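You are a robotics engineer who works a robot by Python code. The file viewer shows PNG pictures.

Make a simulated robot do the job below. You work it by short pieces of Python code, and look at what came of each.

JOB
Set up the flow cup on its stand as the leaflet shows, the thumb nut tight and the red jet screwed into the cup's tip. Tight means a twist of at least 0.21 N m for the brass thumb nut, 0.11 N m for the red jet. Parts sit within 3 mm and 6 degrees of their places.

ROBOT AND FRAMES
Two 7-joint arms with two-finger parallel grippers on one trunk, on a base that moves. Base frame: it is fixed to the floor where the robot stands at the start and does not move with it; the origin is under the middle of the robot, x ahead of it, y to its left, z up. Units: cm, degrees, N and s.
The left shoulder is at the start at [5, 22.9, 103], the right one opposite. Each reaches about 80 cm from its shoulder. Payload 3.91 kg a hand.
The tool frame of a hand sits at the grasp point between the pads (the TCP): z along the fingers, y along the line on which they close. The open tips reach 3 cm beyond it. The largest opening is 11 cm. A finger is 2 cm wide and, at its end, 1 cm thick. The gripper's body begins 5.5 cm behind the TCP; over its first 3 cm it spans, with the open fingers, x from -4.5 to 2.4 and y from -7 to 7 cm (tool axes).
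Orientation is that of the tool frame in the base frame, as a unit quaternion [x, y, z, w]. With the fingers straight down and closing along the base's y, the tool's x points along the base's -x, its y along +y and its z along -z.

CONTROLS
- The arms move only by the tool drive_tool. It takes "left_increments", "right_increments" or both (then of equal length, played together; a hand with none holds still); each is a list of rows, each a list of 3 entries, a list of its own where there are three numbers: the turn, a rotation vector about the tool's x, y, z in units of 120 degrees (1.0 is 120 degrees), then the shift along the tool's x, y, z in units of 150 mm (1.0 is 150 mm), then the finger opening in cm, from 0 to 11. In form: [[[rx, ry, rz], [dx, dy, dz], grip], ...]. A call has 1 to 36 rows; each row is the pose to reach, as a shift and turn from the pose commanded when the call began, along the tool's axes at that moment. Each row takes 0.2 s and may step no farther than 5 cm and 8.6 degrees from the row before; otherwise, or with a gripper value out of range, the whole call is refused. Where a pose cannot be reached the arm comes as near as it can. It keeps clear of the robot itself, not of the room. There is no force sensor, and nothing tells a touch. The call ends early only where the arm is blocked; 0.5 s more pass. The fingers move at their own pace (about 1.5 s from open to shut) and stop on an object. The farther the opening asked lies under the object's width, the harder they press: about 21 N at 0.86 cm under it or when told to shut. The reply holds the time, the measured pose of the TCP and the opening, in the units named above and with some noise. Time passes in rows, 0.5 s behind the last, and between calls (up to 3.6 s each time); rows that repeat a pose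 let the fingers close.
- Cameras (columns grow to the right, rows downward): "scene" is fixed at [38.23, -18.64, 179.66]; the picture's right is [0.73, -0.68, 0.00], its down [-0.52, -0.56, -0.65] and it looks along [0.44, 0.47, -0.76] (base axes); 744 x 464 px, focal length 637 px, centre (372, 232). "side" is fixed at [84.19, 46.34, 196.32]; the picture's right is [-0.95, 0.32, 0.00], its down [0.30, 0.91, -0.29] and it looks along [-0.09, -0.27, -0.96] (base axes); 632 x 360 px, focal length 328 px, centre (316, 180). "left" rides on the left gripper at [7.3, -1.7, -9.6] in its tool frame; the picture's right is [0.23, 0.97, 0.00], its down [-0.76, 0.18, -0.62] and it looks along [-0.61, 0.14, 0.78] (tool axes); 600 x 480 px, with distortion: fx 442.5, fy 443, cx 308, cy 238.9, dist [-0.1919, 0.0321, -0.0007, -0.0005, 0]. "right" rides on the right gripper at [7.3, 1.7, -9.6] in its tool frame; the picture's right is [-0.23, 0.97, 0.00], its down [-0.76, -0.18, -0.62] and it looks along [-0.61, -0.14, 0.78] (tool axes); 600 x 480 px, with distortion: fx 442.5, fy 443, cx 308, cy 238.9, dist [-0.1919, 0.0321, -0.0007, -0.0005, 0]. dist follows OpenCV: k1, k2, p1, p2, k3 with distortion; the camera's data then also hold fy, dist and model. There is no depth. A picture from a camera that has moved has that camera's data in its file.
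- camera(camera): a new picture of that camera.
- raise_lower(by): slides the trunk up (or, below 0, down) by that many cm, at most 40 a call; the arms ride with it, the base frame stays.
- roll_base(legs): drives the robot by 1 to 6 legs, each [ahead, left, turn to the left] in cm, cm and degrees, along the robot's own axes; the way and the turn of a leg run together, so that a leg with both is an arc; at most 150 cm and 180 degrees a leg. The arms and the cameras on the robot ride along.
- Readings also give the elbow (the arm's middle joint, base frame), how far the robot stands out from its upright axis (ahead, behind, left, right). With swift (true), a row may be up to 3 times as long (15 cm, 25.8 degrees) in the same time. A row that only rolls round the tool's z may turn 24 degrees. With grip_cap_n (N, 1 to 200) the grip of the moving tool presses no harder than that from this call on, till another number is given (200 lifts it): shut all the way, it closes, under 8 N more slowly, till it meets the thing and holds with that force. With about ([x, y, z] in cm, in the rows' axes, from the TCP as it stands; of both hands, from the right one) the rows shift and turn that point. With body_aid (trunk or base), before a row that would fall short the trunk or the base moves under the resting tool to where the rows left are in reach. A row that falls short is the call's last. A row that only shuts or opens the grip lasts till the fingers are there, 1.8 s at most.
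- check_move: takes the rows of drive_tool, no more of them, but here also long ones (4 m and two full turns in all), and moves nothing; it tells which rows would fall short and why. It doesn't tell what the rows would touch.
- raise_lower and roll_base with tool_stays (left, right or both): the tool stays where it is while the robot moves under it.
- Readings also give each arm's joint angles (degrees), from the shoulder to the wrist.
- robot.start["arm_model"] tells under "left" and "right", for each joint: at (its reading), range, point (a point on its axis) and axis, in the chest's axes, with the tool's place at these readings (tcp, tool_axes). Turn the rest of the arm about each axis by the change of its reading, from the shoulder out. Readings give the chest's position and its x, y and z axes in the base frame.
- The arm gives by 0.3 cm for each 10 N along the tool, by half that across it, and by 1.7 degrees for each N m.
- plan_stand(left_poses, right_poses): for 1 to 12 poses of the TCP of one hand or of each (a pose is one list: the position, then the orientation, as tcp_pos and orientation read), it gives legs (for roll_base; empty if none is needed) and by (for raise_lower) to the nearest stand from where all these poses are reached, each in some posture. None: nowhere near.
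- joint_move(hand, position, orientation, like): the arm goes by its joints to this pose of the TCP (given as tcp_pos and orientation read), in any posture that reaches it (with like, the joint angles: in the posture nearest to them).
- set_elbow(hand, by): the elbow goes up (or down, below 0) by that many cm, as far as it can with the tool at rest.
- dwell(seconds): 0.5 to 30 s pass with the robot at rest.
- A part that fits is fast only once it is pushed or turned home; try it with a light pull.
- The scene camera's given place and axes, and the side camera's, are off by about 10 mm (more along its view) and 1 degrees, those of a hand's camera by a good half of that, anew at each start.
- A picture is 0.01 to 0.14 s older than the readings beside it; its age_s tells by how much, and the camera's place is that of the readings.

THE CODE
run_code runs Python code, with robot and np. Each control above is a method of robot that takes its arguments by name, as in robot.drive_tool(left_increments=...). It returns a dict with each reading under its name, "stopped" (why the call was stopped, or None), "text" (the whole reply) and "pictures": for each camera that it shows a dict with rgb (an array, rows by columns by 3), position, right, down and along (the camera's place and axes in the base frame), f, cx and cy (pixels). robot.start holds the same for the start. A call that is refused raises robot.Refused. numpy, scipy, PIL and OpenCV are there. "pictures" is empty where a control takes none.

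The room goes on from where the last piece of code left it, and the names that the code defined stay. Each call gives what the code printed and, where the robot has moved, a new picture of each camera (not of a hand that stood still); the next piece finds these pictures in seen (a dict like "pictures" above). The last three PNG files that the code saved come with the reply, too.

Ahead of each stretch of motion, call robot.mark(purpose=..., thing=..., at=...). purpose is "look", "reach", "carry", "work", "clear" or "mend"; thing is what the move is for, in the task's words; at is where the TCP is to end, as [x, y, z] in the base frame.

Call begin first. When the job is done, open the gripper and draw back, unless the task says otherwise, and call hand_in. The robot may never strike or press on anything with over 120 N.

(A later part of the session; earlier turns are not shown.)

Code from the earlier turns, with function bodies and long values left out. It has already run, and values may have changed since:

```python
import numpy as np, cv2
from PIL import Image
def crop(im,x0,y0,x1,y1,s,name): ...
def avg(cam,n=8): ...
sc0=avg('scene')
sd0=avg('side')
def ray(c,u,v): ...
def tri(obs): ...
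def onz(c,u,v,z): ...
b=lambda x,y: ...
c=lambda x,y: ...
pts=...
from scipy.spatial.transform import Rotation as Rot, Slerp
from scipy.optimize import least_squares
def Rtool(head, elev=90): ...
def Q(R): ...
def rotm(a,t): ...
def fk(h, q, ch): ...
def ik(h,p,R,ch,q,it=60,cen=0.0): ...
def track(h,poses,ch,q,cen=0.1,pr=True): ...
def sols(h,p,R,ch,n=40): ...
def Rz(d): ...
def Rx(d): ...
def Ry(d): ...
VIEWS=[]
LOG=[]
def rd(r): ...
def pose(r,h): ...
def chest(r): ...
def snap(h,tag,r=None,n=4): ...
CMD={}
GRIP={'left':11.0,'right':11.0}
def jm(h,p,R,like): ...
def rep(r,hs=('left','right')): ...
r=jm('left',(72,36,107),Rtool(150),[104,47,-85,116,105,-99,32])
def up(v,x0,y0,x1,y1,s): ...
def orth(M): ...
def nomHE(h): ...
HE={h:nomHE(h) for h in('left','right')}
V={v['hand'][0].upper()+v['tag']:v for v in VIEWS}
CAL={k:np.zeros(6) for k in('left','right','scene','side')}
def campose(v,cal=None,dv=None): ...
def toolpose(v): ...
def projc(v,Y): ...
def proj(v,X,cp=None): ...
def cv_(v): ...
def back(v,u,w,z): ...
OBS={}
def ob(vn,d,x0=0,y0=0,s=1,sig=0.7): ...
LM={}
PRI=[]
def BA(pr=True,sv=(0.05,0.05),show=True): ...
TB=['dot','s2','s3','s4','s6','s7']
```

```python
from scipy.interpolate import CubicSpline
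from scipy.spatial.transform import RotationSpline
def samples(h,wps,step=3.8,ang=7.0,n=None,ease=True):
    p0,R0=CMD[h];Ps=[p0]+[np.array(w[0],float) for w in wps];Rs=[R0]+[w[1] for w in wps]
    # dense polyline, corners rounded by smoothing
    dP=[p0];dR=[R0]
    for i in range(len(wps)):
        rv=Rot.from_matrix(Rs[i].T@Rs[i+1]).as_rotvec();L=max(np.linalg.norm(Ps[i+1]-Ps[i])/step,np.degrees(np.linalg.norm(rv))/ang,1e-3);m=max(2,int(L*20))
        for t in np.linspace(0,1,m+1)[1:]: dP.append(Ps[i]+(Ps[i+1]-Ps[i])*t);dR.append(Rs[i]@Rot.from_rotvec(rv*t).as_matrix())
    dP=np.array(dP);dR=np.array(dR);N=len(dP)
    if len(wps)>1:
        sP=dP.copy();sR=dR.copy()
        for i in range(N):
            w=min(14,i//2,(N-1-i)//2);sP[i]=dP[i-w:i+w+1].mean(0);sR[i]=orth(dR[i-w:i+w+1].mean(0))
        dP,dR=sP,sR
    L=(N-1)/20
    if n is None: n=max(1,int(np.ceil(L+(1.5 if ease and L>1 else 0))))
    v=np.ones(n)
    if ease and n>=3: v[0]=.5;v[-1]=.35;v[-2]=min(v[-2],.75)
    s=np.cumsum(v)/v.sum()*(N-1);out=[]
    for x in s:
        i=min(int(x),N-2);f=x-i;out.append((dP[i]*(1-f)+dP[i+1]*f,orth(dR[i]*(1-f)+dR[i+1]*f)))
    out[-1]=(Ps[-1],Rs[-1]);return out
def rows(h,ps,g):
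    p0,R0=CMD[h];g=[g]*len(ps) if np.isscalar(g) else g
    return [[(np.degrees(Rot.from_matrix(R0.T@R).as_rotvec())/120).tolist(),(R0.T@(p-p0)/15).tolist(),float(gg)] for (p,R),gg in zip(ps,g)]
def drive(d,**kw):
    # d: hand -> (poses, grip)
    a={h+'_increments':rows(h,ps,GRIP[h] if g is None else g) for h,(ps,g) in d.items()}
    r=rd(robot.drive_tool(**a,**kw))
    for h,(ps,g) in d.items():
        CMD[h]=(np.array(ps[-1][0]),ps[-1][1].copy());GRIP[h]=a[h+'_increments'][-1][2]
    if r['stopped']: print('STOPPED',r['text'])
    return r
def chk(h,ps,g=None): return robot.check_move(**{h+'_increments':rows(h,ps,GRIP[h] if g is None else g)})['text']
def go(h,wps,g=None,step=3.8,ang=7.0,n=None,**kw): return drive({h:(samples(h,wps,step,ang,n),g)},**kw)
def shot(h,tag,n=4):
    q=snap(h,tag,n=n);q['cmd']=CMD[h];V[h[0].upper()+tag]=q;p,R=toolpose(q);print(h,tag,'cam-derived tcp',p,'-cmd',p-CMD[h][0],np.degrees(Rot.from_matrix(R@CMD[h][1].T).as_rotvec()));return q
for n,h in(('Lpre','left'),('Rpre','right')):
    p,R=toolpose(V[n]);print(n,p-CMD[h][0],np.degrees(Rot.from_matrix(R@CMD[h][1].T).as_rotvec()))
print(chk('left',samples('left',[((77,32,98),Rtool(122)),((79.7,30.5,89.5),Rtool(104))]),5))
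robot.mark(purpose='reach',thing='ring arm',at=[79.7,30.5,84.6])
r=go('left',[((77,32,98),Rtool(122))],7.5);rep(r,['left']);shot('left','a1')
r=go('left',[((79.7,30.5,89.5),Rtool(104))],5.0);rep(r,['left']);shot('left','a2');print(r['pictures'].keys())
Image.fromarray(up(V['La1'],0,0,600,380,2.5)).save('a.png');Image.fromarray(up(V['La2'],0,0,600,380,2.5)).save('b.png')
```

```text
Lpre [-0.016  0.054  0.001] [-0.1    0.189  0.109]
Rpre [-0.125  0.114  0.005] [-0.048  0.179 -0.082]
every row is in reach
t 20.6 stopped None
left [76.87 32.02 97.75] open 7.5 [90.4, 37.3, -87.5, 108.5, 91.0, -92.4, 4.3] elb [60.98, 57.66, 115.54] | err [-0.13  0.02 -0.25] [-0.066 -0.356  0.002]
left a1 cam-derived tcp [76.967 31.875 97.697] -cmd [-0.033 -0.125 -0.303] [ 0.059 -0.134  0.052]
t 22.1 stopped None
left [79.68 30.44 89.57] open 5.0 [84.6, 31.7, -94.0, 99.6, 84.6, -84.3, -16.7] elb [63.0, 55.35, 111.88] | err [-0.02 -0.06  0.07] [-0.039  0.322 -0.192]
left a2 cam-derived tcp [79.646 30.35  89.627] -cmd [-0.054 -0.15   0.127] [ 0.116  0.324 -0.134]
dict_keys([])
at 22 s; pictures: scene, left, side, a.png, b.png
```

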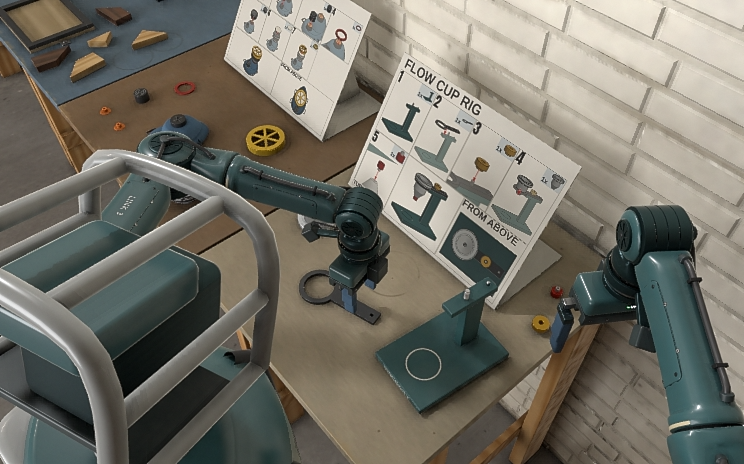

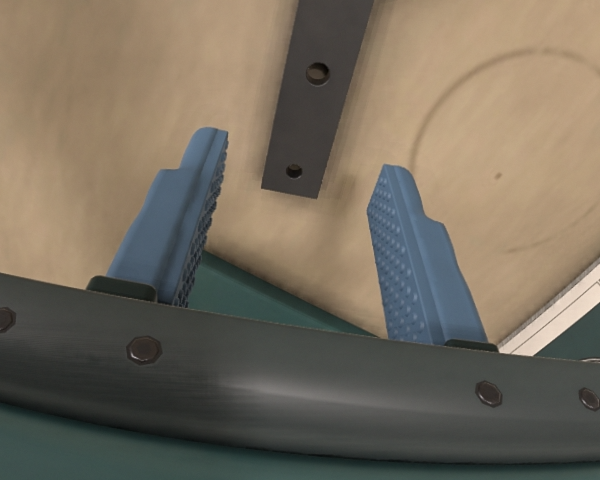

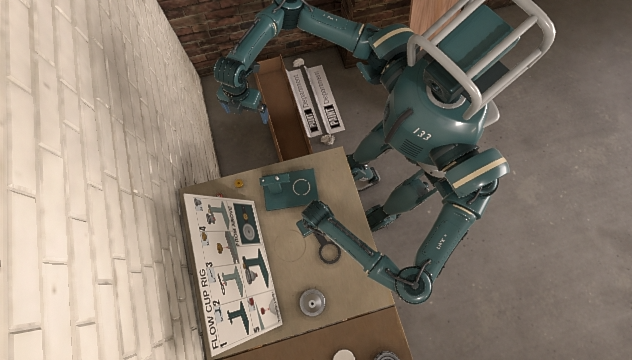

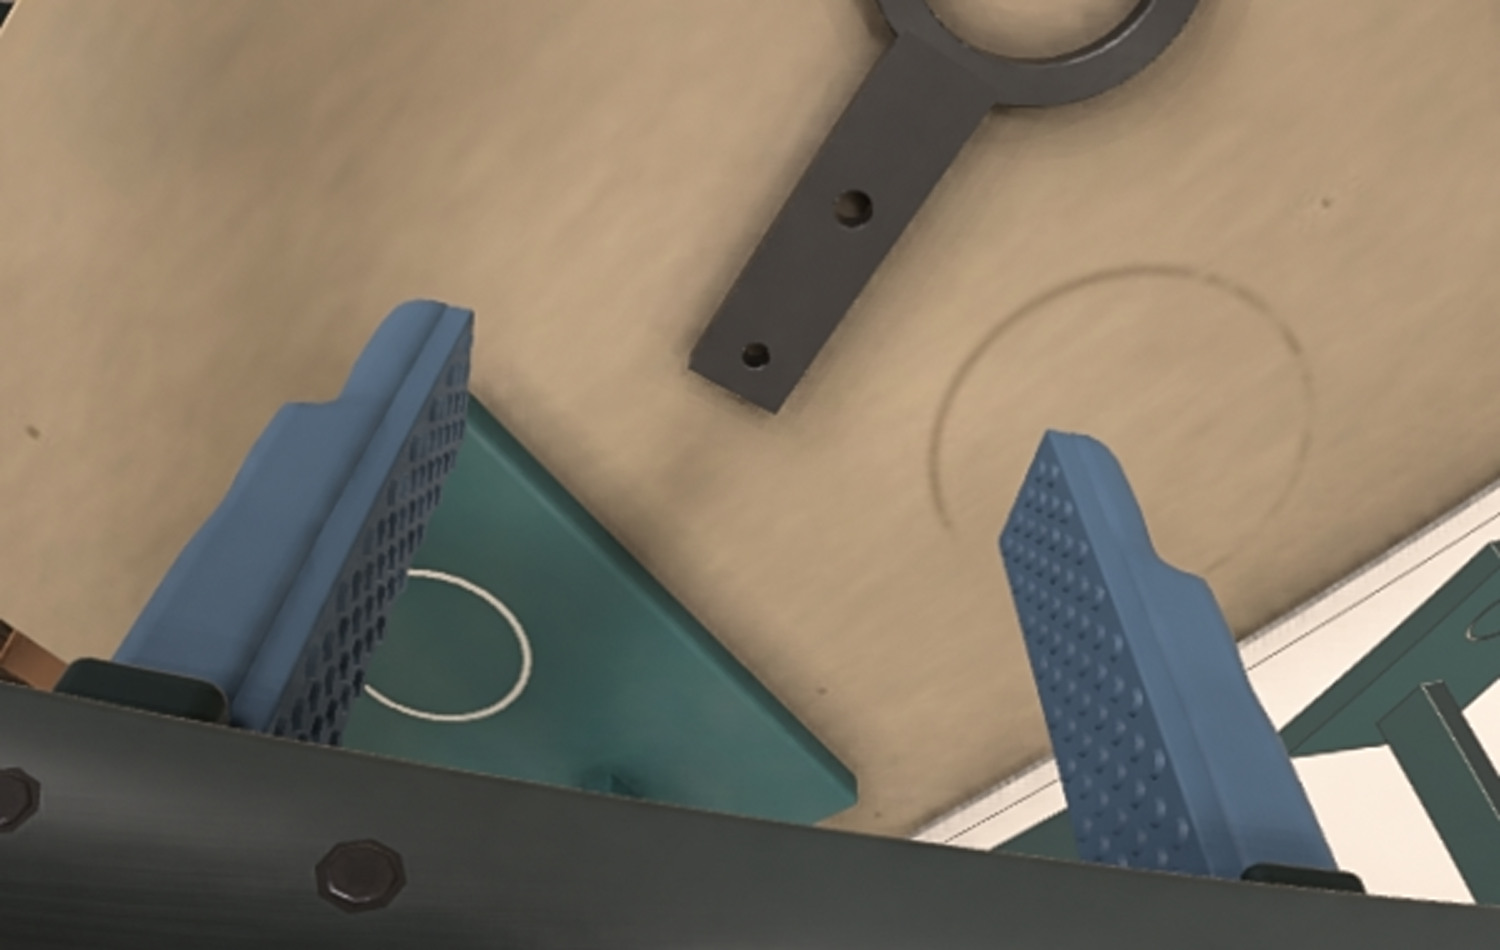

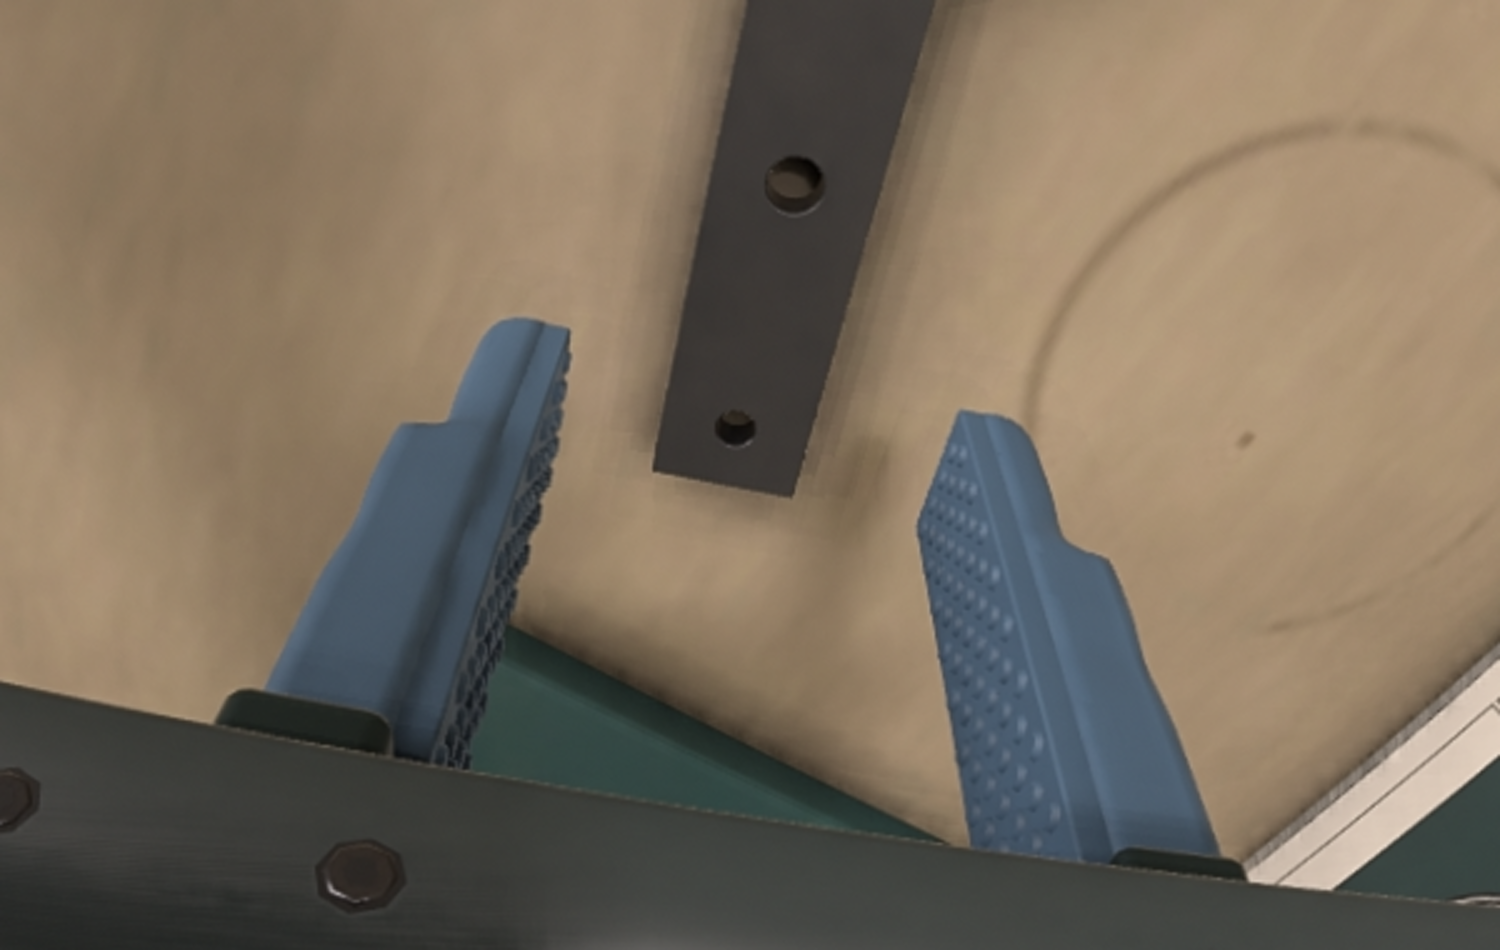

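```python
from scipy.ndimage import map_coordinates, gaussian_filter, gaussian_filter1d
import inspect
def gray(v):
    if 'g' not in v: v['g']=v['rgb'].astype(np.float32).mean(2)
    return v['g']
def samp(v,X,img=None,cp=None):
    uv=proj(v,X,cp);return map_coordinates(gray(v) if img is None else img,[uv[...,1],uv[...,0]],order=1,mode='constant',cval=np.nan)
def ortho(v,c,half,res,e1=(1,0,0),e2=(0,1,0),rgb=False,cp=None):
    a=np.arange(-half,half+1e-6,res);X=np.array(c,float)+a[None,:,None]*np.array(e1,float)-a[:,None,None]*np.array(e2,float)
    uv=proj(v,X,cp).astype(np.float32)
    return cv2.remap(v['rgb'] if rgb else gray(v),uv[...,0],uv[...,1],cv2.INTER_CUBIC,borderValue=0 if rgb else float('nan'))
def fitc(v,c,r,w,pol,angs=None,img=None,fixr=False,e1=(1,0,0),e2=(0,1,0),cp=None,it=2):
    # pol +1: brighter outside, -1: darker outside, 2: bright ridge, -2: dark ridge, 0: any
    c=np.array(c,float);e1=np.array(e1,float);e2=np.array(e2,float);angs=np.radians(np.arange(0,360,5) if angs is None else angs);D=np.cos(angs)[:,None]*e1+np.sin(angs)[:,None]*e2
    for _ in range(it):
        t=np.linspace(-w,w,61);I=samp(v,c+D[:,None,:]*(r+t)[None,:,None],img,cp);ok=~np.isnan(I).any(1);I=np.nan_to_num(I)
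        G=gaussian_filter1d(I,3,axis=1,order=1,mode='nearest')*pol if abs(pol)==1 else (abs(gaussian_filter1d(I,3,axis=1,order=1,mode='nearest')) if pol==0 else gaussian_filter1d(I,5,axis=1,mode='nearest')*pol)
        j=G.argmax(1);ok&=(j>2)&(j<58);rr=r+t[j];xy=np.c_[np.cos(angs),np.sin(angs)][ok]*rr[ok,None]
        s=least_squares(lambda x:np.r_[np.linalg.norm(xy-x[:2],axis=1)-(r if fixr else x[2])],[0,0,r],loss='cauchy',f_scale=w/10)
        c=c+s.x[0]*e1+s.x[1]*e2;r=r if fixr else s.x[2]
    return c,r,np.median(abs(s.fun)),ok.sum()
def obX(vn,k,X,sig): OBS.setdefault(k,{})[vn]=(*proj(V[vn],X),sig)
del OBS['s7'];del LM['s7'];del OBS['hole2']['Lrolled'];del OBS['ringc'];del LM['ringc']
ob('La1',{'s2':(1326,203),'s4':(822,691),'s5':(33,432),'hole1':(853,208),'hole2':(755,355),'s8':(877,815),'hcA':(689,367),'hcB':(776,413)},0,0,2.5,0.5)
ob('La2',{'dot':(1245,439),'hole1':(795,184),'hole2':(736,427),'hcA':(653,471),'hcB':(793,497)},0,0,2.5,0.5)
ob('Lpre',{'s8':(551,731)},0,0,2.5,0.6);ob('Rrolled',{'s8':(446,599)},230,0,4)
TB+=['s5','s8']
FOB={'left':[(10.97,1,-1,339,288),(7.5,1,-1,473,311),(5.0,1,-1,571,328),(10.97,1,1,1163,458),(7.5,1,1,1048,431),(5.0,1,1,961,410),(10.97,-1,1,1109,566),(7.5,-1,1,1000,541),(5.0,-1,1,917,527)],'right':[]}
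FOB['left']=[(o,a,b_,x/2.5-.5,y/2.5-.5) for o,a,b_,x,y in FOB['left']]
def toolcam(h,cal=None):
    cal=CAL[h] if cal is None else cal;t,R=HE[h];return t+R@cal[:3],R@Rot.from_rotvec(np.radians(cal[3:])).as_matrix()
def fres(L,C):
    w,d,zt=L['fing'];o=[(w-1)/.1,d/.08,(zt-3)/.05]
    for h in FOB:
        if FOB[h]:
            F=np.array(FOB[h]);X=np.c_[F[:,1]*w,F[:,2]*(F[:,0]/2+d),np.full(len(F),zt)]
            o+=list(((proj(V['Lpre'],X,toolcam(h,C[h]))-F[:,3:])/0.9).ravel())
    return np.array(o)
LM['fing']=np.array([1,0,3.]);EXTRA=['fing'];PRI.append(fres)
def BA(pr=True,sv=(0.05,0.06),show=True):
    names=[k for k in OBS if len(OBS[k])>=2]
    for k in names:
        if k not in LM: LM[k]=tri([(cv_(V[n]),o[0],o[1]) for n,o in OBS[k].items()])[0]
    vs=sorted({n for k in names for n in OBS[k]});hv=[n for n in vs if 'dist' in V[n]];cams=list(CAL)
    idx={n:[i for i,k in enumerate(names) if n in OBS[k]] for n in vs};O={n:np.array([OBS[names[i]][n] for i in idx[n]]) for n in vs};names=names+EXTRA
    x=np.r_[np.concatenate([CAL[k] for k in cams]),np.concatenate([V[n].get('dv',np.zeros(6)) for n in hv]),np.concatenate([LM[k] for k in names])]
    nv=6*len(hv);sc=np.r_[[.4,.4,.4,.5,.5,.5]*2,[1,1,1.5,1,1,1]*2];svv=np.concatenate([np.array([sv[0]]*3+[sv[1]]*3)*V[n].get('loose',1) for n in hv])
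    def pri(x):
        C=dict(zip(cams,x[:24].reshape(4,6)));LL=dict(zip(names,x[24+nv:].reshape(-1,3)))
        return np.concatenate([np.atleast_1d(f(LL,C)) for f in PRI])
    for it in range(8):
        Js=[];es=[];o={};X=x[24+nv:].reshape(-1,3)
        for n in vs:
            ci=6*cams.index(V[n]['hand']);vi=24+6*hv.index(n) if n in hv else None
            cal=x[ci:ci+6];dv=x[vi:vi+6] if vi else np.zeros(6);Xn=X[idx[n]]
            f=lambda cal,dv,Xn:((proj(V[n],Xn,campose(V[n],cal,dv))-O[n][:,:2])/O[n][:,2:])
            e=f(cal,dv,Xn);o[n]=e;J=np.zeros((len(e),2,len(x)));E=np.eye(6)*1e-4
            for j in range(6):
                J[:,:,ci+j]=(f(cal+E[j],dv,Xn)-e)/1e-4
                if vi:J[:,:,vi+j]=(f(cal,dv+E[j],Xn)-e)/1e-4
            for j in range(3): J[np.arange(len(e)),:,24+nv+3*np.array(idx[n])+j]=(f(cal,dv,Xn+E[j,:3])-e)/1e-4
            w=(1+(e**2).sum(1)/6)**(-0.5 if it>1 else -0.2);Js.append((J*w[:,None,None]).reshape(-1,len(x)));es.append((e*w[:,None]).ravel())
        s_=np.r_[sc,svv];Js.append(np.eye(len(x))[:24+nv]/s_[:,None]);es.append(x[:24+nv]/s_)
        e=pri(x);J=np.zeros((len(e),len(x)))
        for j in list(range(12))+list(range(24+nv,len(x))):
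            if j>=24+nv and names[(j-24-nv)//3][0]=='_' and (j-24-nv)%3!=2: continue
            y=x.copy();y[j]+=1e-4;J[:,j]=(pri(y)-e)/1e-4
        Js.append(J);es.append(e);J=np.vstack(Js);e=np.concatenate(es);Hh=J.T@J+1e-6*np.eye(len(x));dx=-np.linalg.solve(Hh,J.T@e);x=x+dx
        if it>2 and abs(dx).max()<2e-3:break
    sd=np.sqrt(np.diag(np.linalg.inv(Hh)))
    for i,k in enumerate(cams): CAL[k]=x[6*i:6*i+6]
    for i,n in enumerate(hv): V[n]['dv']=x[24+6*i:30+6*i]
    for i,k in enumerate(names): LM[k]=x[24+nv+3*i:27+nv+3*i]
    if pr:
        for i,k in enumerate(cams): print(k,CAL[k],'+-',sd[6*i:6*i+6])
        for n in vs:
            e=np.linalg.norm(o[n],axis=1);print(n,len(e),'rms %.2f'%np.sqrt((e**2).mean()/2),[names[idx[n][j]] for j in np.where(e>3.5)[0]],V[n].get('dv',''))
        for i,k in enumerate(names):
            if k[0]!='_' and (show is True or k in show):print(k,LM[k],'+-',sd[24+nv+3*i:27+nv+3*i],len(OBS.get(k,[])))
BA();print(fres(LM,CAL))
zt=LM['dot'][2]
for vn in('Lpre','La1','La2','Lrolled','Rrolled','sc','sd'):
    print(vn,'stain',fitc(V[vn],[89.4,33.2,zt],5.2,0.9,-2),'circle',fitc(V[vn],LM['circle'],2.9,0.6,2) if vn not in('La2','Lrolled') else '')
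ims=[ortho(V[n],[82,32,zt],18,0.06,rgb=True) for n in('Lpre','La1','La2','Rrolled')]
Image.fromarray(np.vstack([np.hstack(ims[:2]),np.hstack(ims[2:])])).save('a.png')
```

```text
left [ 0.299  0.137 -0.044 -0.157 -0.27  -0.011] +- [0.041 0.051 0.106 0.147 0.15  0.123]
right [-0.165  0.152 -0.675  0.018 -0.406 -0.213] +- [0.252 0.241 0.249 0.222 0.24  0.187]
scene [ 0.022  0.213  1.182  0.209 -0.635 -0.055] +- [0.643 0.653 0.456 0.308 0.308 0.266]
side [-0.3    0.031  0.499 -0.226 -0.085 -0.456] +- [0.818 0.841 0.724 0.434 0.419 0.395]
La1 8 rms 0.27 [] [-0.015 -0.024  0.024 -0.013 -0.018 -0.013]
La2 5 rms 0.21 [] [-0.006  0.053 -0.021  0.026  0.009  0.007]
Lpre 10 rms 0.33 [] [ 0.04  -0.028 -0.008 -0.028 -0.013  0.007]
Lrolled 3 rms 0.37 [] [-0.012  0.001 -0.003  0.017  0.008  0.003]
Rpre 4 rms 0.20 [] [-0.002  0.005 -0.003  0.002  0.005  0.003]
Rrolled 16 rms 0.29 [] [-0.007 -0.007  0.012 -0.002 -0.011 -0.007]
sc 14 rms 0.20 [] 
sd 9 rms 0.27 [] 
cuptip [88.104 52.99  88.868] +- [0.182 0.142 0.259] 5
hole1 [79.176 32.55  82.667] +- [0.064 0.069 0.203] 7
hole2 [80.239 28.292 82.637] +- [0.066 0.086 0.18 ] 6
stud [86.876 13.862 98.658] +- [0.224 0.134 0.442] 3
pin [91.335 13.189 97.277] +- [0.246 0.137 0.438] 3
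nut [100.748   6.784  83.107] +- [0.171 0.155 0.342] 4
jet [108.681   9.205  83.345] +- [0.222 0.177 0.363] 3
circle [79.881 15.017 82.943] +- [0.118 0.143 0.309] 4
leafBR [97.556 14.464 82.003] +- [0.181 0.156 0.36 ] 4
leafBL [98.932 56.227 82.231] +- [0.253 0.179 0.317] 5
dot [88.97 32.1  81.83] +- [0.114 0.074 0.182] 4
s2 [87.248 41.142 81.83 ] +- [0.1   0.077 0.183] 4
s3 [85.599 48.74  81.829] +- [0.114 0.102 0.183] 3
s6 [93.36  48.955 81.83 ] +- [0.161 0.149 0.183] 2
s4 [90.242 21.133 81.83 ] +- [0.118 0.114 0.182] 3
s5 [66.852 11.835 81.829] +- [0.083 0.172 0.182] 2
s8 [96.1   18.341 81.832] +- [0.148 0.131 0.183] 3
hcA [79.254 26.991 82.899] +- [0.07  0.128 0.241] 2
hcB [81.726 27.549 82.78 ] +- [0.102 0.14  0.274] 2
fing [0.953 0.057 3.01 ] +- [0.016 0.028 0.049] 0
[-0.466  0.718  0.195 -0.078 -0.391  0.124  0.089  0.122  0.757  0.322 -0.337  0.087 -0.338 -0.361  0.174  0.211 -0.36  -0.076  0.843 -0.041 -0.309]
Lpre stain (array([89.66 , 33.189, 81.83 ]), np.float64(5.324159266634386), np.float64(0.00501051948306408), np.int64(63)) circle (array([79.895, 14.634, 82.943]), np.float64(3.009241432074912), np.float64(0.042777868733963276), np.int64(60))
La1 stain (array([89.662, 33.17 , 81.83 ]), np.float64(5.313743343366964), np.float64(0.008709712340963183), np.int64(60)) circle (array([79.963, 14.658, 82.943]), np.float64(2.9183488971843894), np.float64(0.0035726684441756973), np.int64(56))
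La2 stain (array([89.642, 33.168, 81.83 ]), np.float64(5.324387605313345), np.float64(0.018422958907024167), np.int64(45)) circle 
Lrolled stain (array([89.733, 33.214, 81.83 ]), np.float64(5.339369822029783), np.float64(0.011013960947121149), np.int64(61)) circle 
Rrolled stain (array([89.683, 33.2  , 81.83 ]), np.float64(5.307467218076582), np.float64(0.0033333747017048054), np.int64(64)) circle (array([79.969, 15.036, 82.943]), np.float64(2.8812354330401213), np.float64(0.00256478373341551), np.int64(72))
sc stain (array([89.579, 33.154, 81.83 ]), np.float64(5.309365815489554), np.float64(0.002826069418123467), np.int64(63)) circle (array([79.866, 15.106, 82.943]), np.float64(2.888690668788742), np.float64(0.0160536809831775), np.int64(72))
sd stain (array([89.729, 33.335, 81.83 ]), np.float64(5.325579188857551), np.float64(0.03218456632381628), np.int64(65)) circle (array([79.867, 15.01 , 82.943]), np.float64(2.886239838501686), np.float64(0.03906481735549994), np.int64(71))
at 22 s; pictures: a.png
```

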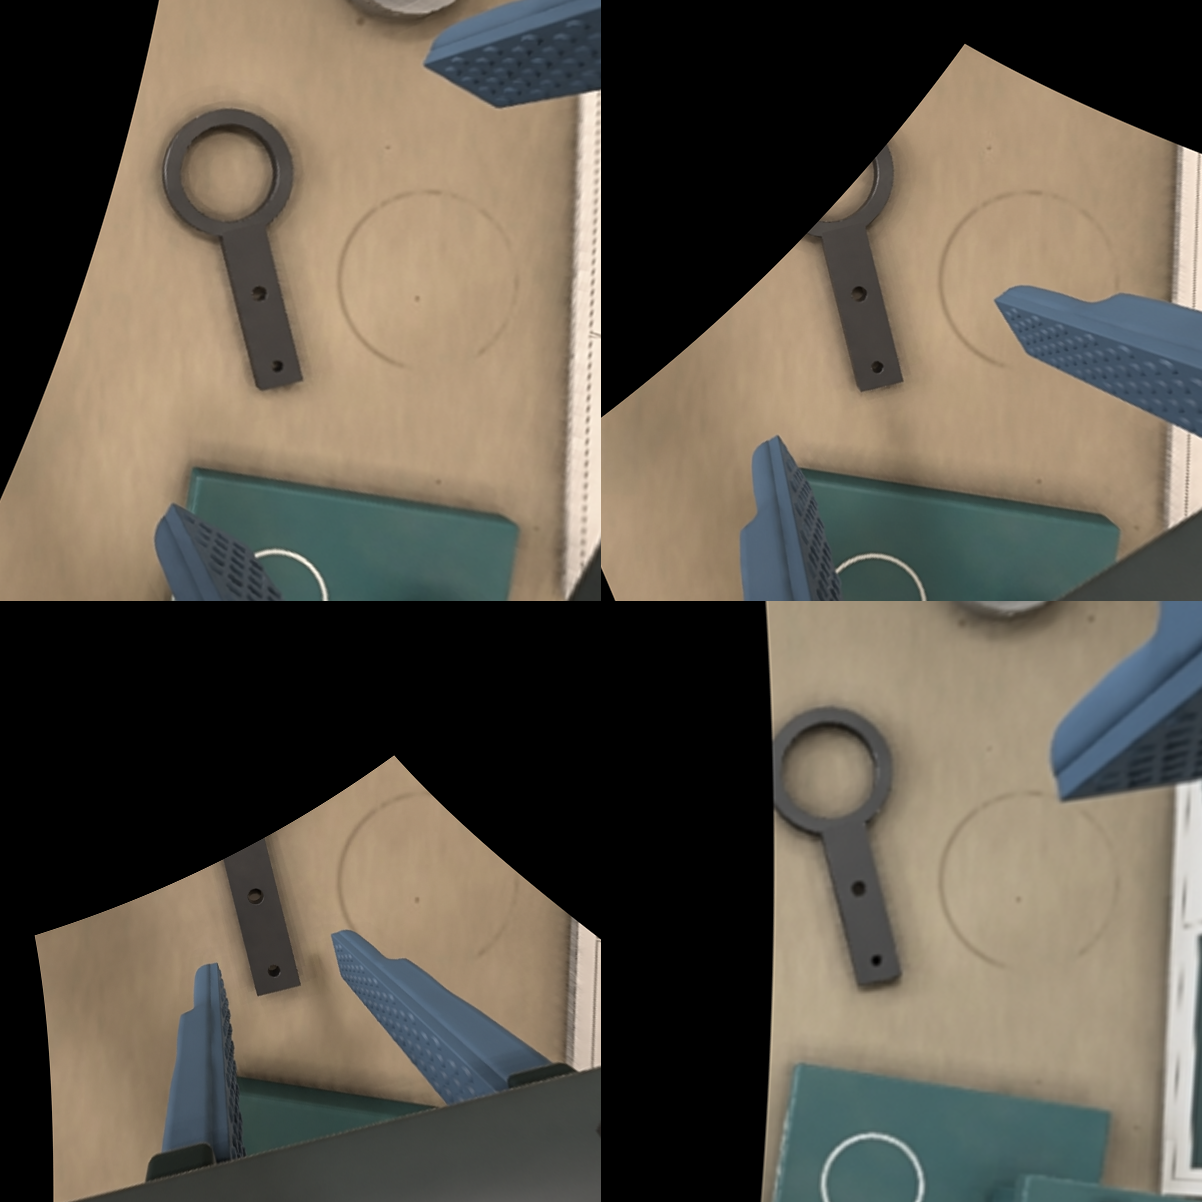

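```python
def selfmask(v):
    # True where the hand's own parts do not cover the picture
    h=v['hand'];m=np.ones(v['rgb'].shape[:2],np.uint8)
    if 'dist' not in v:return m
    cp=toolcam(h);o=v['open']/2
    for s in(-1,1):
        X=np.array([[x,s*(o+y),z] for x in(-1.2,1.2) for y,z in((-.15,3.2),(1.2,3.2),(1.9,1),(1.9,-3),(-.15,-3))]);uv=proj(v,X,cp)
        cv2.fillConvexPoly(m,cv2.convexHull(uv.astype(np.int32)),0)
    cv2.fillPoly(m,[np.array([[0,262],[300,308],[600,352],[600,480],[0,480]] if h=='left' else [[0,330],[300,294],[600,240],[600,480],[0,480]],np.int32)],0)
    return m
def masked(v):
    if 'gm' not in v:
        g=gray(v).copy();g[selfmask(v)==0]=np.nan;v['gm']=g
    return v['gm']
def patch(v,c,half,res,e1,e2):
    a=np.arange(-half,half+1e-6,res);X=np.array(c,float)+a[None,:,None]*np.array(e1,float)+a[:,None,None]*np.array(e2,float)
    p,R=campose(v)
    if ((X-p)@R[:,2]).min()<3 or np.linalg.norm(((X-p)@R)[...,:2]/((X-p)@R)[...,2:],axis=-1).max()>1.2: return None
    I=samp(v,X,masked(v))
    if np.isnan(I).any():return None
    I=np.log(I+5).astype(np.float32);return gaussian_filter(I,1.5)-gaussian_filter(I,9)
def texmatch(prefix,seeds,refs,views,half=1.6,res=0.05,sr=0.4,e1=(1,0,0),e2=(0,1,0),thr=0.8,maxc=None):
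    cnt={}
    for i,c in enumerate(seeds):
        k='%s%d'%(prefix,i);c=LM.get(k,np.array(c,float));T=None
        for rn in ([REF[k]] if k in REF else refs):
            if k in REF:
                o=OBS[k][rn];p,d=ray(cv_(V[rn]),o[0],o[1]);nn=np.cross(e1,e2);c=p+d*((c-p)@nn)/(d@nn)
            T=patch(V[rn],c,half,res,e1,e2)
            if T is not None:break
        if T is None or (maxc and abs(T).max()>maxc):continue
        for vn in views:
            if vn==rn:continue
            I=patch(V[vn],c,half+sr,res,e1,e2)
            if I is None:continue
            M=cv2.matchTemplate(I,T,cv2.TM_CCOEFF_NORMED);y,x=np.unravel_index(M.argmax(),M.shape)
            if M.max()<thr or min(x,y)<1 or max(x,y)>M.shape[0]-2:continue
            m=M[y-1:y+2,x-1:x+2].astype(float);g=np.array([m[1,2]-m[1,0],m[2,1]-m[0,1]])/2;Hh=np.array([[m[1,2]-2*m[1,1]+m[1,0],(m[2,2]-m[2,0]-m[0,2]+m[0,0])/4],[0,m[2,1]-2*m[1,1]+m[0,1]]]);Hh[1,0]=Hh[0,1]
            lam=-np.linalg.eigvalsh(Hh).max()
            if lam<=0:continue
            s=np.sqrt((1.01-M.max())/lam)*res*0.15
            if s>0.06:continue
            d=(np.array([x,y])-np.linalg.solve(Hh,g)-(M.shape[0]-1)/2)*res;X=c+d[0]*np.array(e1)+d[1]*np.array(e2)
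            if k not in REF: REF[k]=rn;obX(rn,k,c,0.25)
            obX(vn,k,X,max(0.25,s*V[vn]['f']/np.linalg.norm(X-campose(V[vn])[0])));cnt[vn]=cnt.get(vn,0)+1
    print(prefix,cnt)
REF={}
for vn in('Lpre','La1','La2','Lrolled','Rrolled','sc','sd'):
    obX(vn,'stain',fitc(V[vn],[89.66,33.2,zt],5.32,0.5,-2,img=masked(V[vn]),fixr=True)[0],0.6 if vn in('La2','sd') else 0.25)
    if vn not in('La2','Lrolled'): obX(vn,'circle',fitc(V[vn],LM['circle'],2.89,0.7,2,img=masked(V[vn]),fixr=True)[0],0.5 if vn in('Lpre','sd') else 0.25)
obX('Rpre','circle',fitc(V['Rpre'],LM['circle'],2.89,0.6,2,img=masked(V['Rpre']),fixr=True)[0],0.25);TB.append('stain')
TSEED=[(x,y,zt) for x in np.arange(64,97,2.5) for y in np.arange(6,60,2.5)]
texmatch('_t',TSEED,['La1','Lpre','Rrolled'],['La1','La2','Lpre','Lrolled','Rrolled','Rpre'],maxc=0.12,thr=0.75)
BA()
```

```text
_t {'Lpre': 24, 'La2': 7, 'Rrolled': 36, 'Lrolled': 28, 'Rpre': 1}
left [ 0.276  0.129 -0.12  -0.194 -0.193  0.06 ] +- [0.027 0.04  0.093 0.084 0.097 0.101]
right [-0.19   0.36  -1.074  0.066 -0.474 -0.255] +- [0.157 0.165 0.141 0.159 0.158 0.121]
scene [ 0.133  0.207  0.824  0.253 -0.683 -0.225] +- [0.552 0.567 0.346 0.266 0.261 0.214]
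side [-0.243 -0.013  0.103 -0.171 -0.113 -0.471] +- [0.81  0.833 0.601 0.42  0.406 0.341]
La1 38 rms 1.52 ['_t205', '_t227'] [-0.044  0.009  0.071 -0.021 -0.029 -0.014]
La2 13 rms 0.77 ['_t161'] [ 0.02   0.061 -0.062  0.04   0.028  0.015]
Lpre 63 rms 0.27 [] [ 0.03  -0.031  0.012 -0.023 -0.008  0.015]
Lrolled 32 rms 0.94 ['_t161'] [ 0.005 -0.036 -0.037  0.021 -0.01  -0.007]
Rpre 5 rms 0.31 [] [-0.002  0.007 -0.03   0.014 -0.004  0.004]
Rrolled 55 rms 0.75 ['_t126', '_t214'] [-0.01  -0.009  0.047 -0.013 -0.003 -0.008]
sc 15 rms 0.23 [] 
sd 10 rms 0.28 [] 
cuptip [88.04  53.006 89.042] +- [0.148 0.115 0.214] 5
hole1 [79.203 32.577 82.586] +- [0.054 0.055 0.16 ] 7
hole2 [80.273 28.292 82.553] +- [0.055 0.067 0.145] 6
stud [86.871 13.773 98.894] +- [0.204 0.103 0.386] 3
pin [91.331 13.098 97.537] +- [0.226 0.108 0.382] 3
nut [100.741   6.674  83.426] +- [0.124 0.122 0.209] 4
jet [108.688   9.099  83.663] +- [0.174 0.146 0.235] 3
circle [79.856 14.952 83.264] +- [0.057 0.067 0.108] 6
leafBR [97.534 14.367 82.293] +- [0.159 0.125 0.279] 4
leafBL [98.9   56.263 82.388] +- [0.208 0.145 0.26 ] 5
dot [89.021 32.14  81.822] +- [0.063 0.058 0.111] 4
s2 [87.292 41.222 81.823] +- [0.066 0.056 0.111] 4
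s3 [85.635 48.833 81.823] +- [0.086 0.074 0.111] 3
s6 [93.427 49.077 81.823] +- [0.126 0.12  0.111] 2
s4 [90.291 21.115 81.822] +- [0.073 0.077 0.111] 3
s5 [66.799 11.835 81.823] +- [0.068 0.096 0.111] 2
s8 [96.18  18.306 81.824] +- [0.085 0.089 0.111] 3
hcA [79.296 26.943 82.742] +- [0.061 0.111 0.208] 2
hcB [81.791 27.511 82.637] +- [0.087 0.12  0.236] 2
stain [89.707 33.215 81.822] +- [0.058 0.055 0.11 ] 7
fing [0.962 0.078 3.018] +- [0.014 0.025 0.049] 0
at 22 s; pictures: none, as the robot has not moved
```

```python
r=go('left',[((79.15,32.85,87.2),Rtool(104)),((79.15,32.85,85.0),Rtool(104))],4.2,step=1.6);rep(r,['left']);shot('left','a3')
Image.fromarray(up(V['La3'],150,60,450,330,4)).save('a.png')
```

```text
t 23.5 stopped None
left [79.08 32.93 84.91] open 4.15 [79.9, 35.0, -96.2, 99.7, 79.8, -79.8, -19.0] elb [61.39, 56.45, 109.72] | err [-0.07  0.08 -0.09] [ 0.071  0.09  -0.031]
left a3 cam-derived tcp [79.068 32.795 84.878] -cmd [-0.082 -0.055 -0.122] [ 0.124  0.123 -0.058]
at 23 s; pictures: scene, left, side, a.png
```

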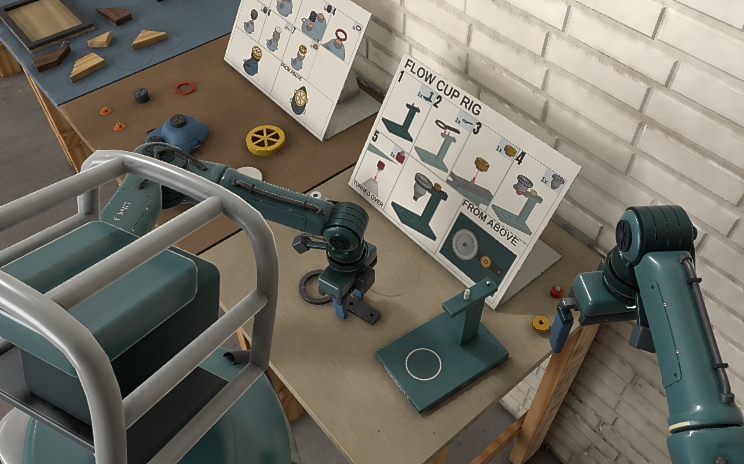

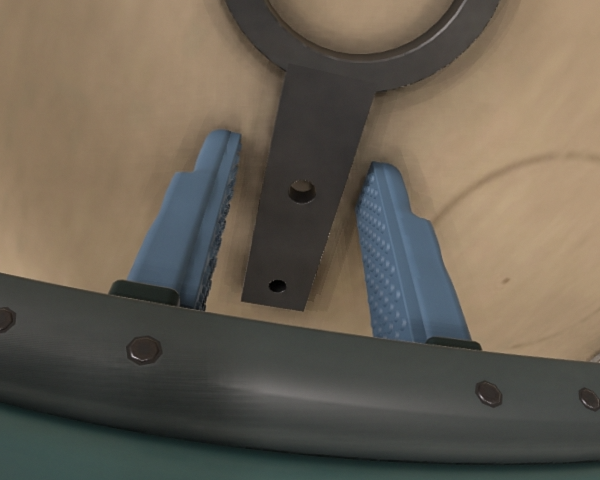

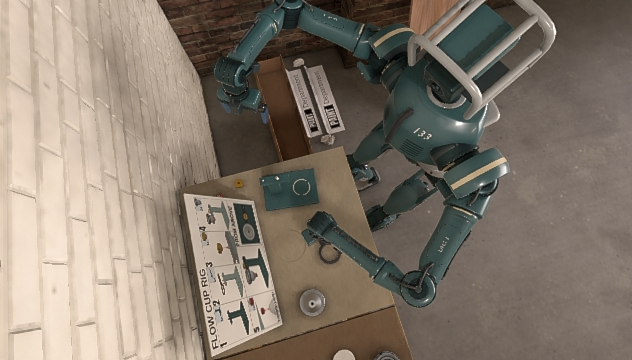

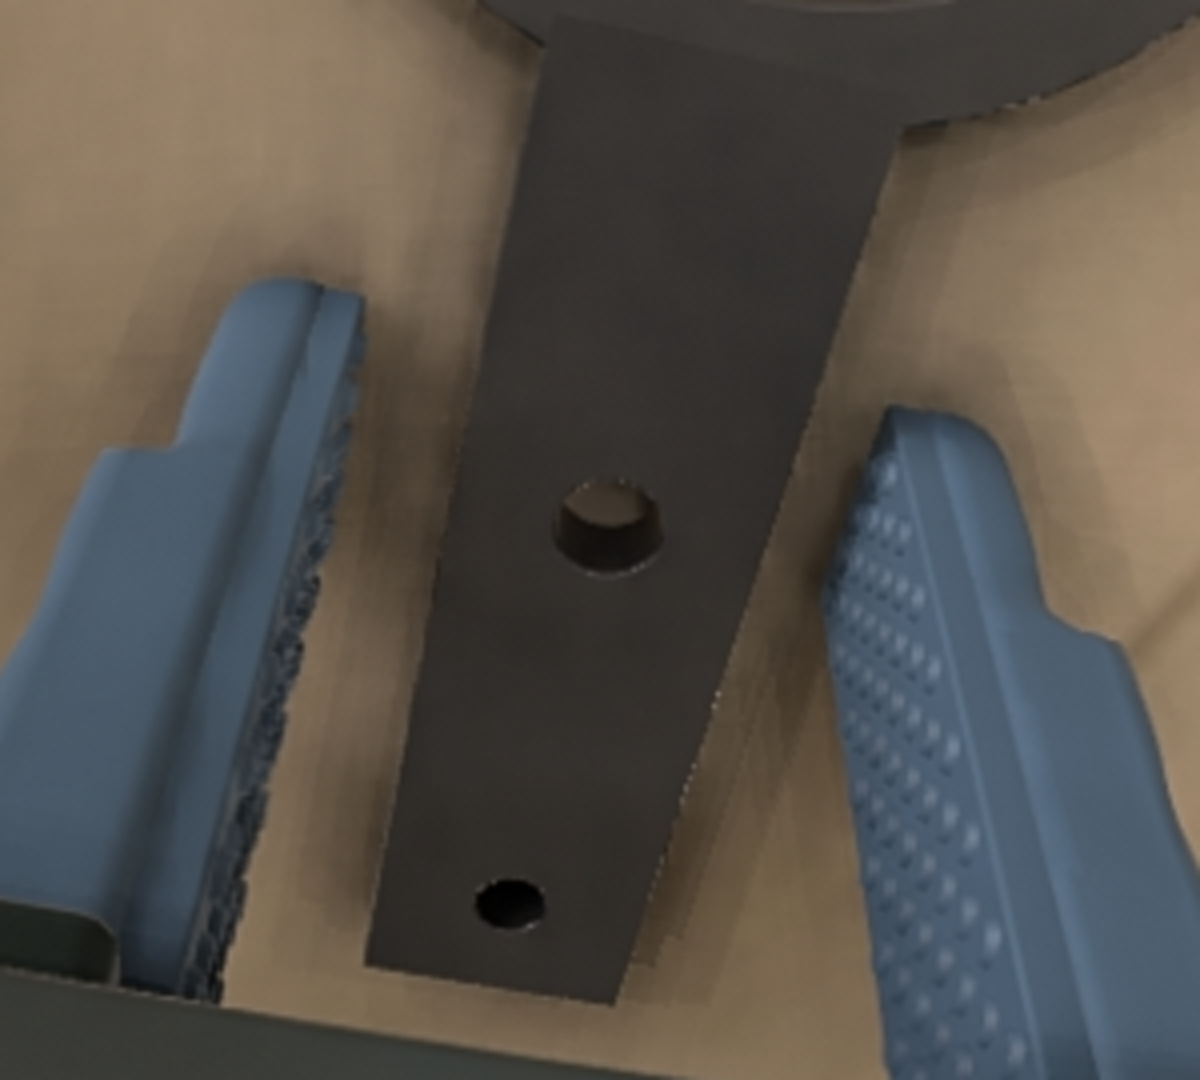

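```python
ob('La3',{'hole1':(608,527),'hole2':(510,905),'hcA':(366,965),'hcB':(615,1004)},150,60,4,0.4);ob('La3',{'dot':(506.5,281)},sig=0.8)
FOB['left']+=[(4.15,1,-1,150+365/4-.5,60+296/4-.5),(4.15,1,1,150+892/4-.5,60+406/4-.5)]
obX('La3','stain',fitc(V['La3'],LM['stain'],5.32,0.4,-2,img=masked(V['La3']),fixr=True)[0],1.0)
texmatch('_t',TSEED,['La1','Lpre','Rrolled'],['La3'],maxc=0.12,thr=0.75)
BA(show=['hole1','hole2','dot','hcA','hcB','fing'])
def hold(h,g,n=1,**kw): return drive({h:([CMD[h]]*n,g)},**kw)
r=hold('left',0.0);rep(r,['left']);shot('left','a4')
def vis(h,p,R,X):
    t,Rc=toolcam(h);return proj(V['Lpre'],X,(np.array(p)+R@t,R@Rc)).round(0).tolist()
for p,hd in [((81,26,106),125),((81,24,106),140),((82,21,106),150),((81,18,105),160),((83,18,105),165),((82,15,104),170),((85,17,103.5),170)]:
    print(p,hd,vis('left',p,Rtool(hd),[LM['stud'],LM['pin'],LM['circle']]))
```

```text
_t {'La3': 2}
left [ 0.274  0.133 -0.156 -0.201 -0.185  0.056] +- [0.025 0.04  0.085 0.08  0.093 0.098]
right [-0.214  0.361 -1.111  0.055 -0.465 -0.257] +- [0.152 0.162 0.135 0.157 0.156 0.119]
scene [ 0.132  0.204  0.76   0.254 -0.682 -0.231] +- [0.551 0.565 0.343 0.265 0.26  0.213]
side [-0.235 -0.025  0.041 -0.169 -0.115 -0.473] +- [0.811 0.833 0.599 0.42  0.406 0.34 ]
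La1 38 rms 1.50 ['_t205', '_t227'] [-0.041 -0.003  0.058 -0.021 -0.031 -0.014]
La2 13 rms 0.84 ['_t161'] [ 0.025  0.048 -0.079  0.04   0.028  0.009]
La3 8 rms 0.27 [] [-0.009  0.024  0.033 -0.004  0.     0.01 ]
Lpre 64 rms 0.27 [] [ 0.034 -0.034  0.004 -0.019 -0.012  0.012]
Lrolled 32 rms 0.96 ['_t161'] [ 0.002 -0.032 -0.032  0.021 -0.007 -0.007]
Rpre 5 rms 0.31 [] [-0.002  0.005 -0.032  0.016 -0.006  0.004]
Rrolled 55 rms 0.75 ['_t126', '_t214'] [-0.009 -0.008  0.049 -0.015 -0.001 -0.008]
sc 15 rms 0.23 [] 
sd 10 rms 0.28 [] 
hole1 [79.2   32.576 82.589] +- [0.042 0.049 0.114] 8
hole2 [80.266 28.294 82.577] +- [0.043 0.058 0.11 ] 7
dot [89.029 32.144 81.825] +- [0.055 0.052 0.098] 5
hcA [79.329 26.852 82.577] +- [0.044 0.071 0.118] 3
hcB [81.814 27.463 82.554] +- [0.05 0.07 0.12] 3
fing [0.966 0.091 3.019] +- [0.014 0.021 0.049] 0
t 24.2 stopped None
left [79.07 32.91 84.91] open 2.52 [79.9, 35.0, -96.2, 99.7, 79.7, -79.7, -19.0] elb [61.39, 56.45, 109.72] | err [-0.08  0.06 -0.09] [-0.    -0.    -0.102]
left a4 cam-derived tcp [79.063 32.772 84.869] -cmd [-0.087 -0.078 -0.131] [ 0.071  0.045 -0.131]
(81, 26, 106) 125 [[217.0, 324.0], [265.0, 345.0], [192.0, 120.0]]
(81, 24, 106) 140 [[187.0, 292.0], [226.0, 324.0], [191.0, 77.0]]
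(82, 21, 106) 150 [[195.0, 249.0], [223.0, 292.0], [215.0, 31.0]]
(81, 18, 105) 160 [[231.0, 256.0], [241.0, 300.0], [259.0, 26.0]]
(83, 18, 105) 165 [[211.0, 216.0], [218.0, 270.0], [257.0, -8.0]]
(82, 15, 104) 170 [[269.0, 244.0], [258.0, 293.0], [306.0, 8.0]]
(85, 17, 103.5) 170 [[216.0, 191.0], [214.0, 254.0], [275.0, -41.0]]
at 24 s; pictures: scene, left, side
```

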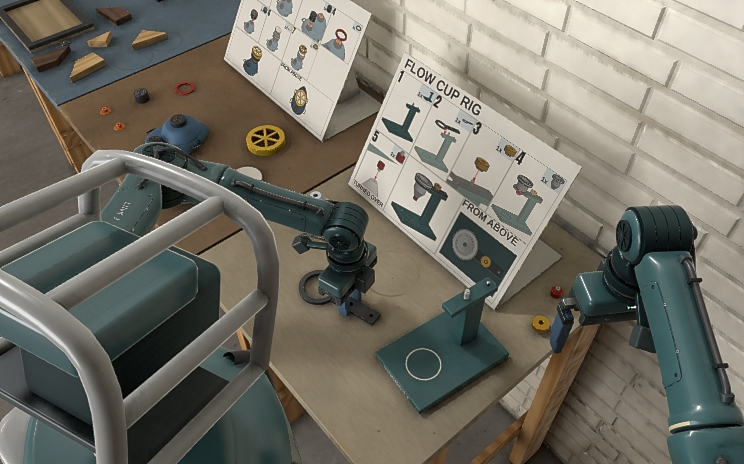

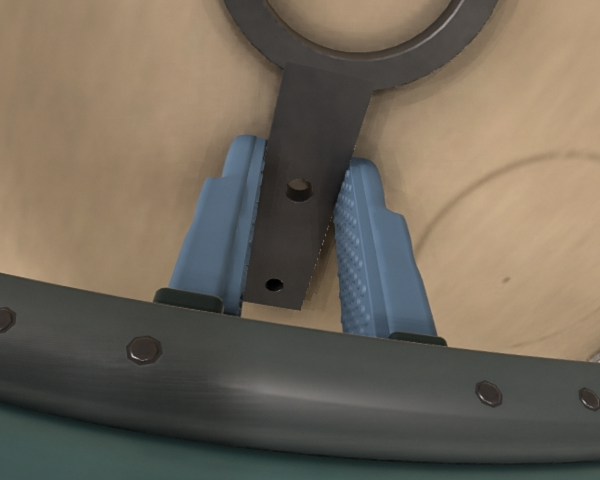

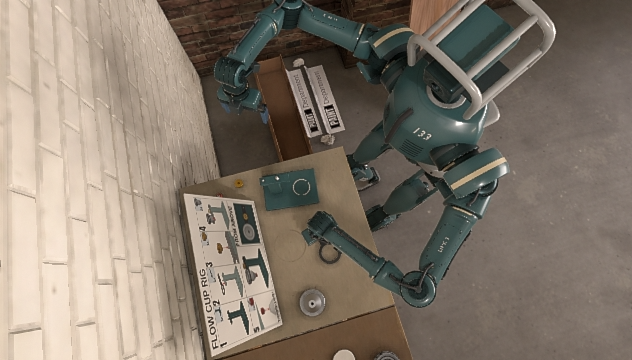

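```python
W1=((82.5,25,105),Rtool(152));W2=((86.2,19.3,103),Rtool(171))
for w in(W1,W2):print(vis('left',*w,[LM['stud'],LM['pin'],LM['circle']]))
robot.mark(purpose='carry',thing='ring arm',at=[86.6,13.8,100])
r=go('left',[((79.15,32.85,90),Rtool(104)),((80.5,29,101),Rtool(128)),W1],0.0);rep(r,['left']);shot('left','b1')
r=go('left',[W2],0.0,step=2.5,ang=5);rep(r,['left']);shot('left','b2')
Image.fromarray(up(V['Lb1'],0,0,450,340,3)).save('a.png');Image.fromarray(up(V['Lb2'],0,0,450,340,3)).save('b.png')
```

```text
[[112.0, 267.0], [149.0, 308.0], [158.0, 42.0]]
[[150.0, 166.0], [158.0, 237.0], [239.0, -62.0]]
t 26.6 stopped None
left [ 82.42  24.97 104.93] open 0.0 [99.7, 19.9, -85.6, 87.9, 98.7, -98.1, 32.1] elb [65.91, 49.32, 119.54] | err [-0.08 -0.03 -0.07] [ 0.222 -0.055  0.094]
left b1 cam-derived tcp [ 82.459  24.923 104.934] -cmd [-0.041 -0.077 -0.066] [ 0.201 -0.008  0.118]
t 28.3 stopped None
left [ 86.24  19.34 102.86] open 0.0 [98.0, 7.2, -88.4, 72.5, 96.9, -95.0, 47.8] elb [68.33, 43.33, 119.07] | err [ 0.04  0.04 -0.14] [0.009 0.114 0.167]
left b2 cam-derived tcp [ 86.157  19.259 102.79 ] -cmd [-0.043 -0.041 -0.21 ] [ 0.01   0.235 -0.   ]
at 28 s; pictures: scene, left, side, a.png, b.png
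```

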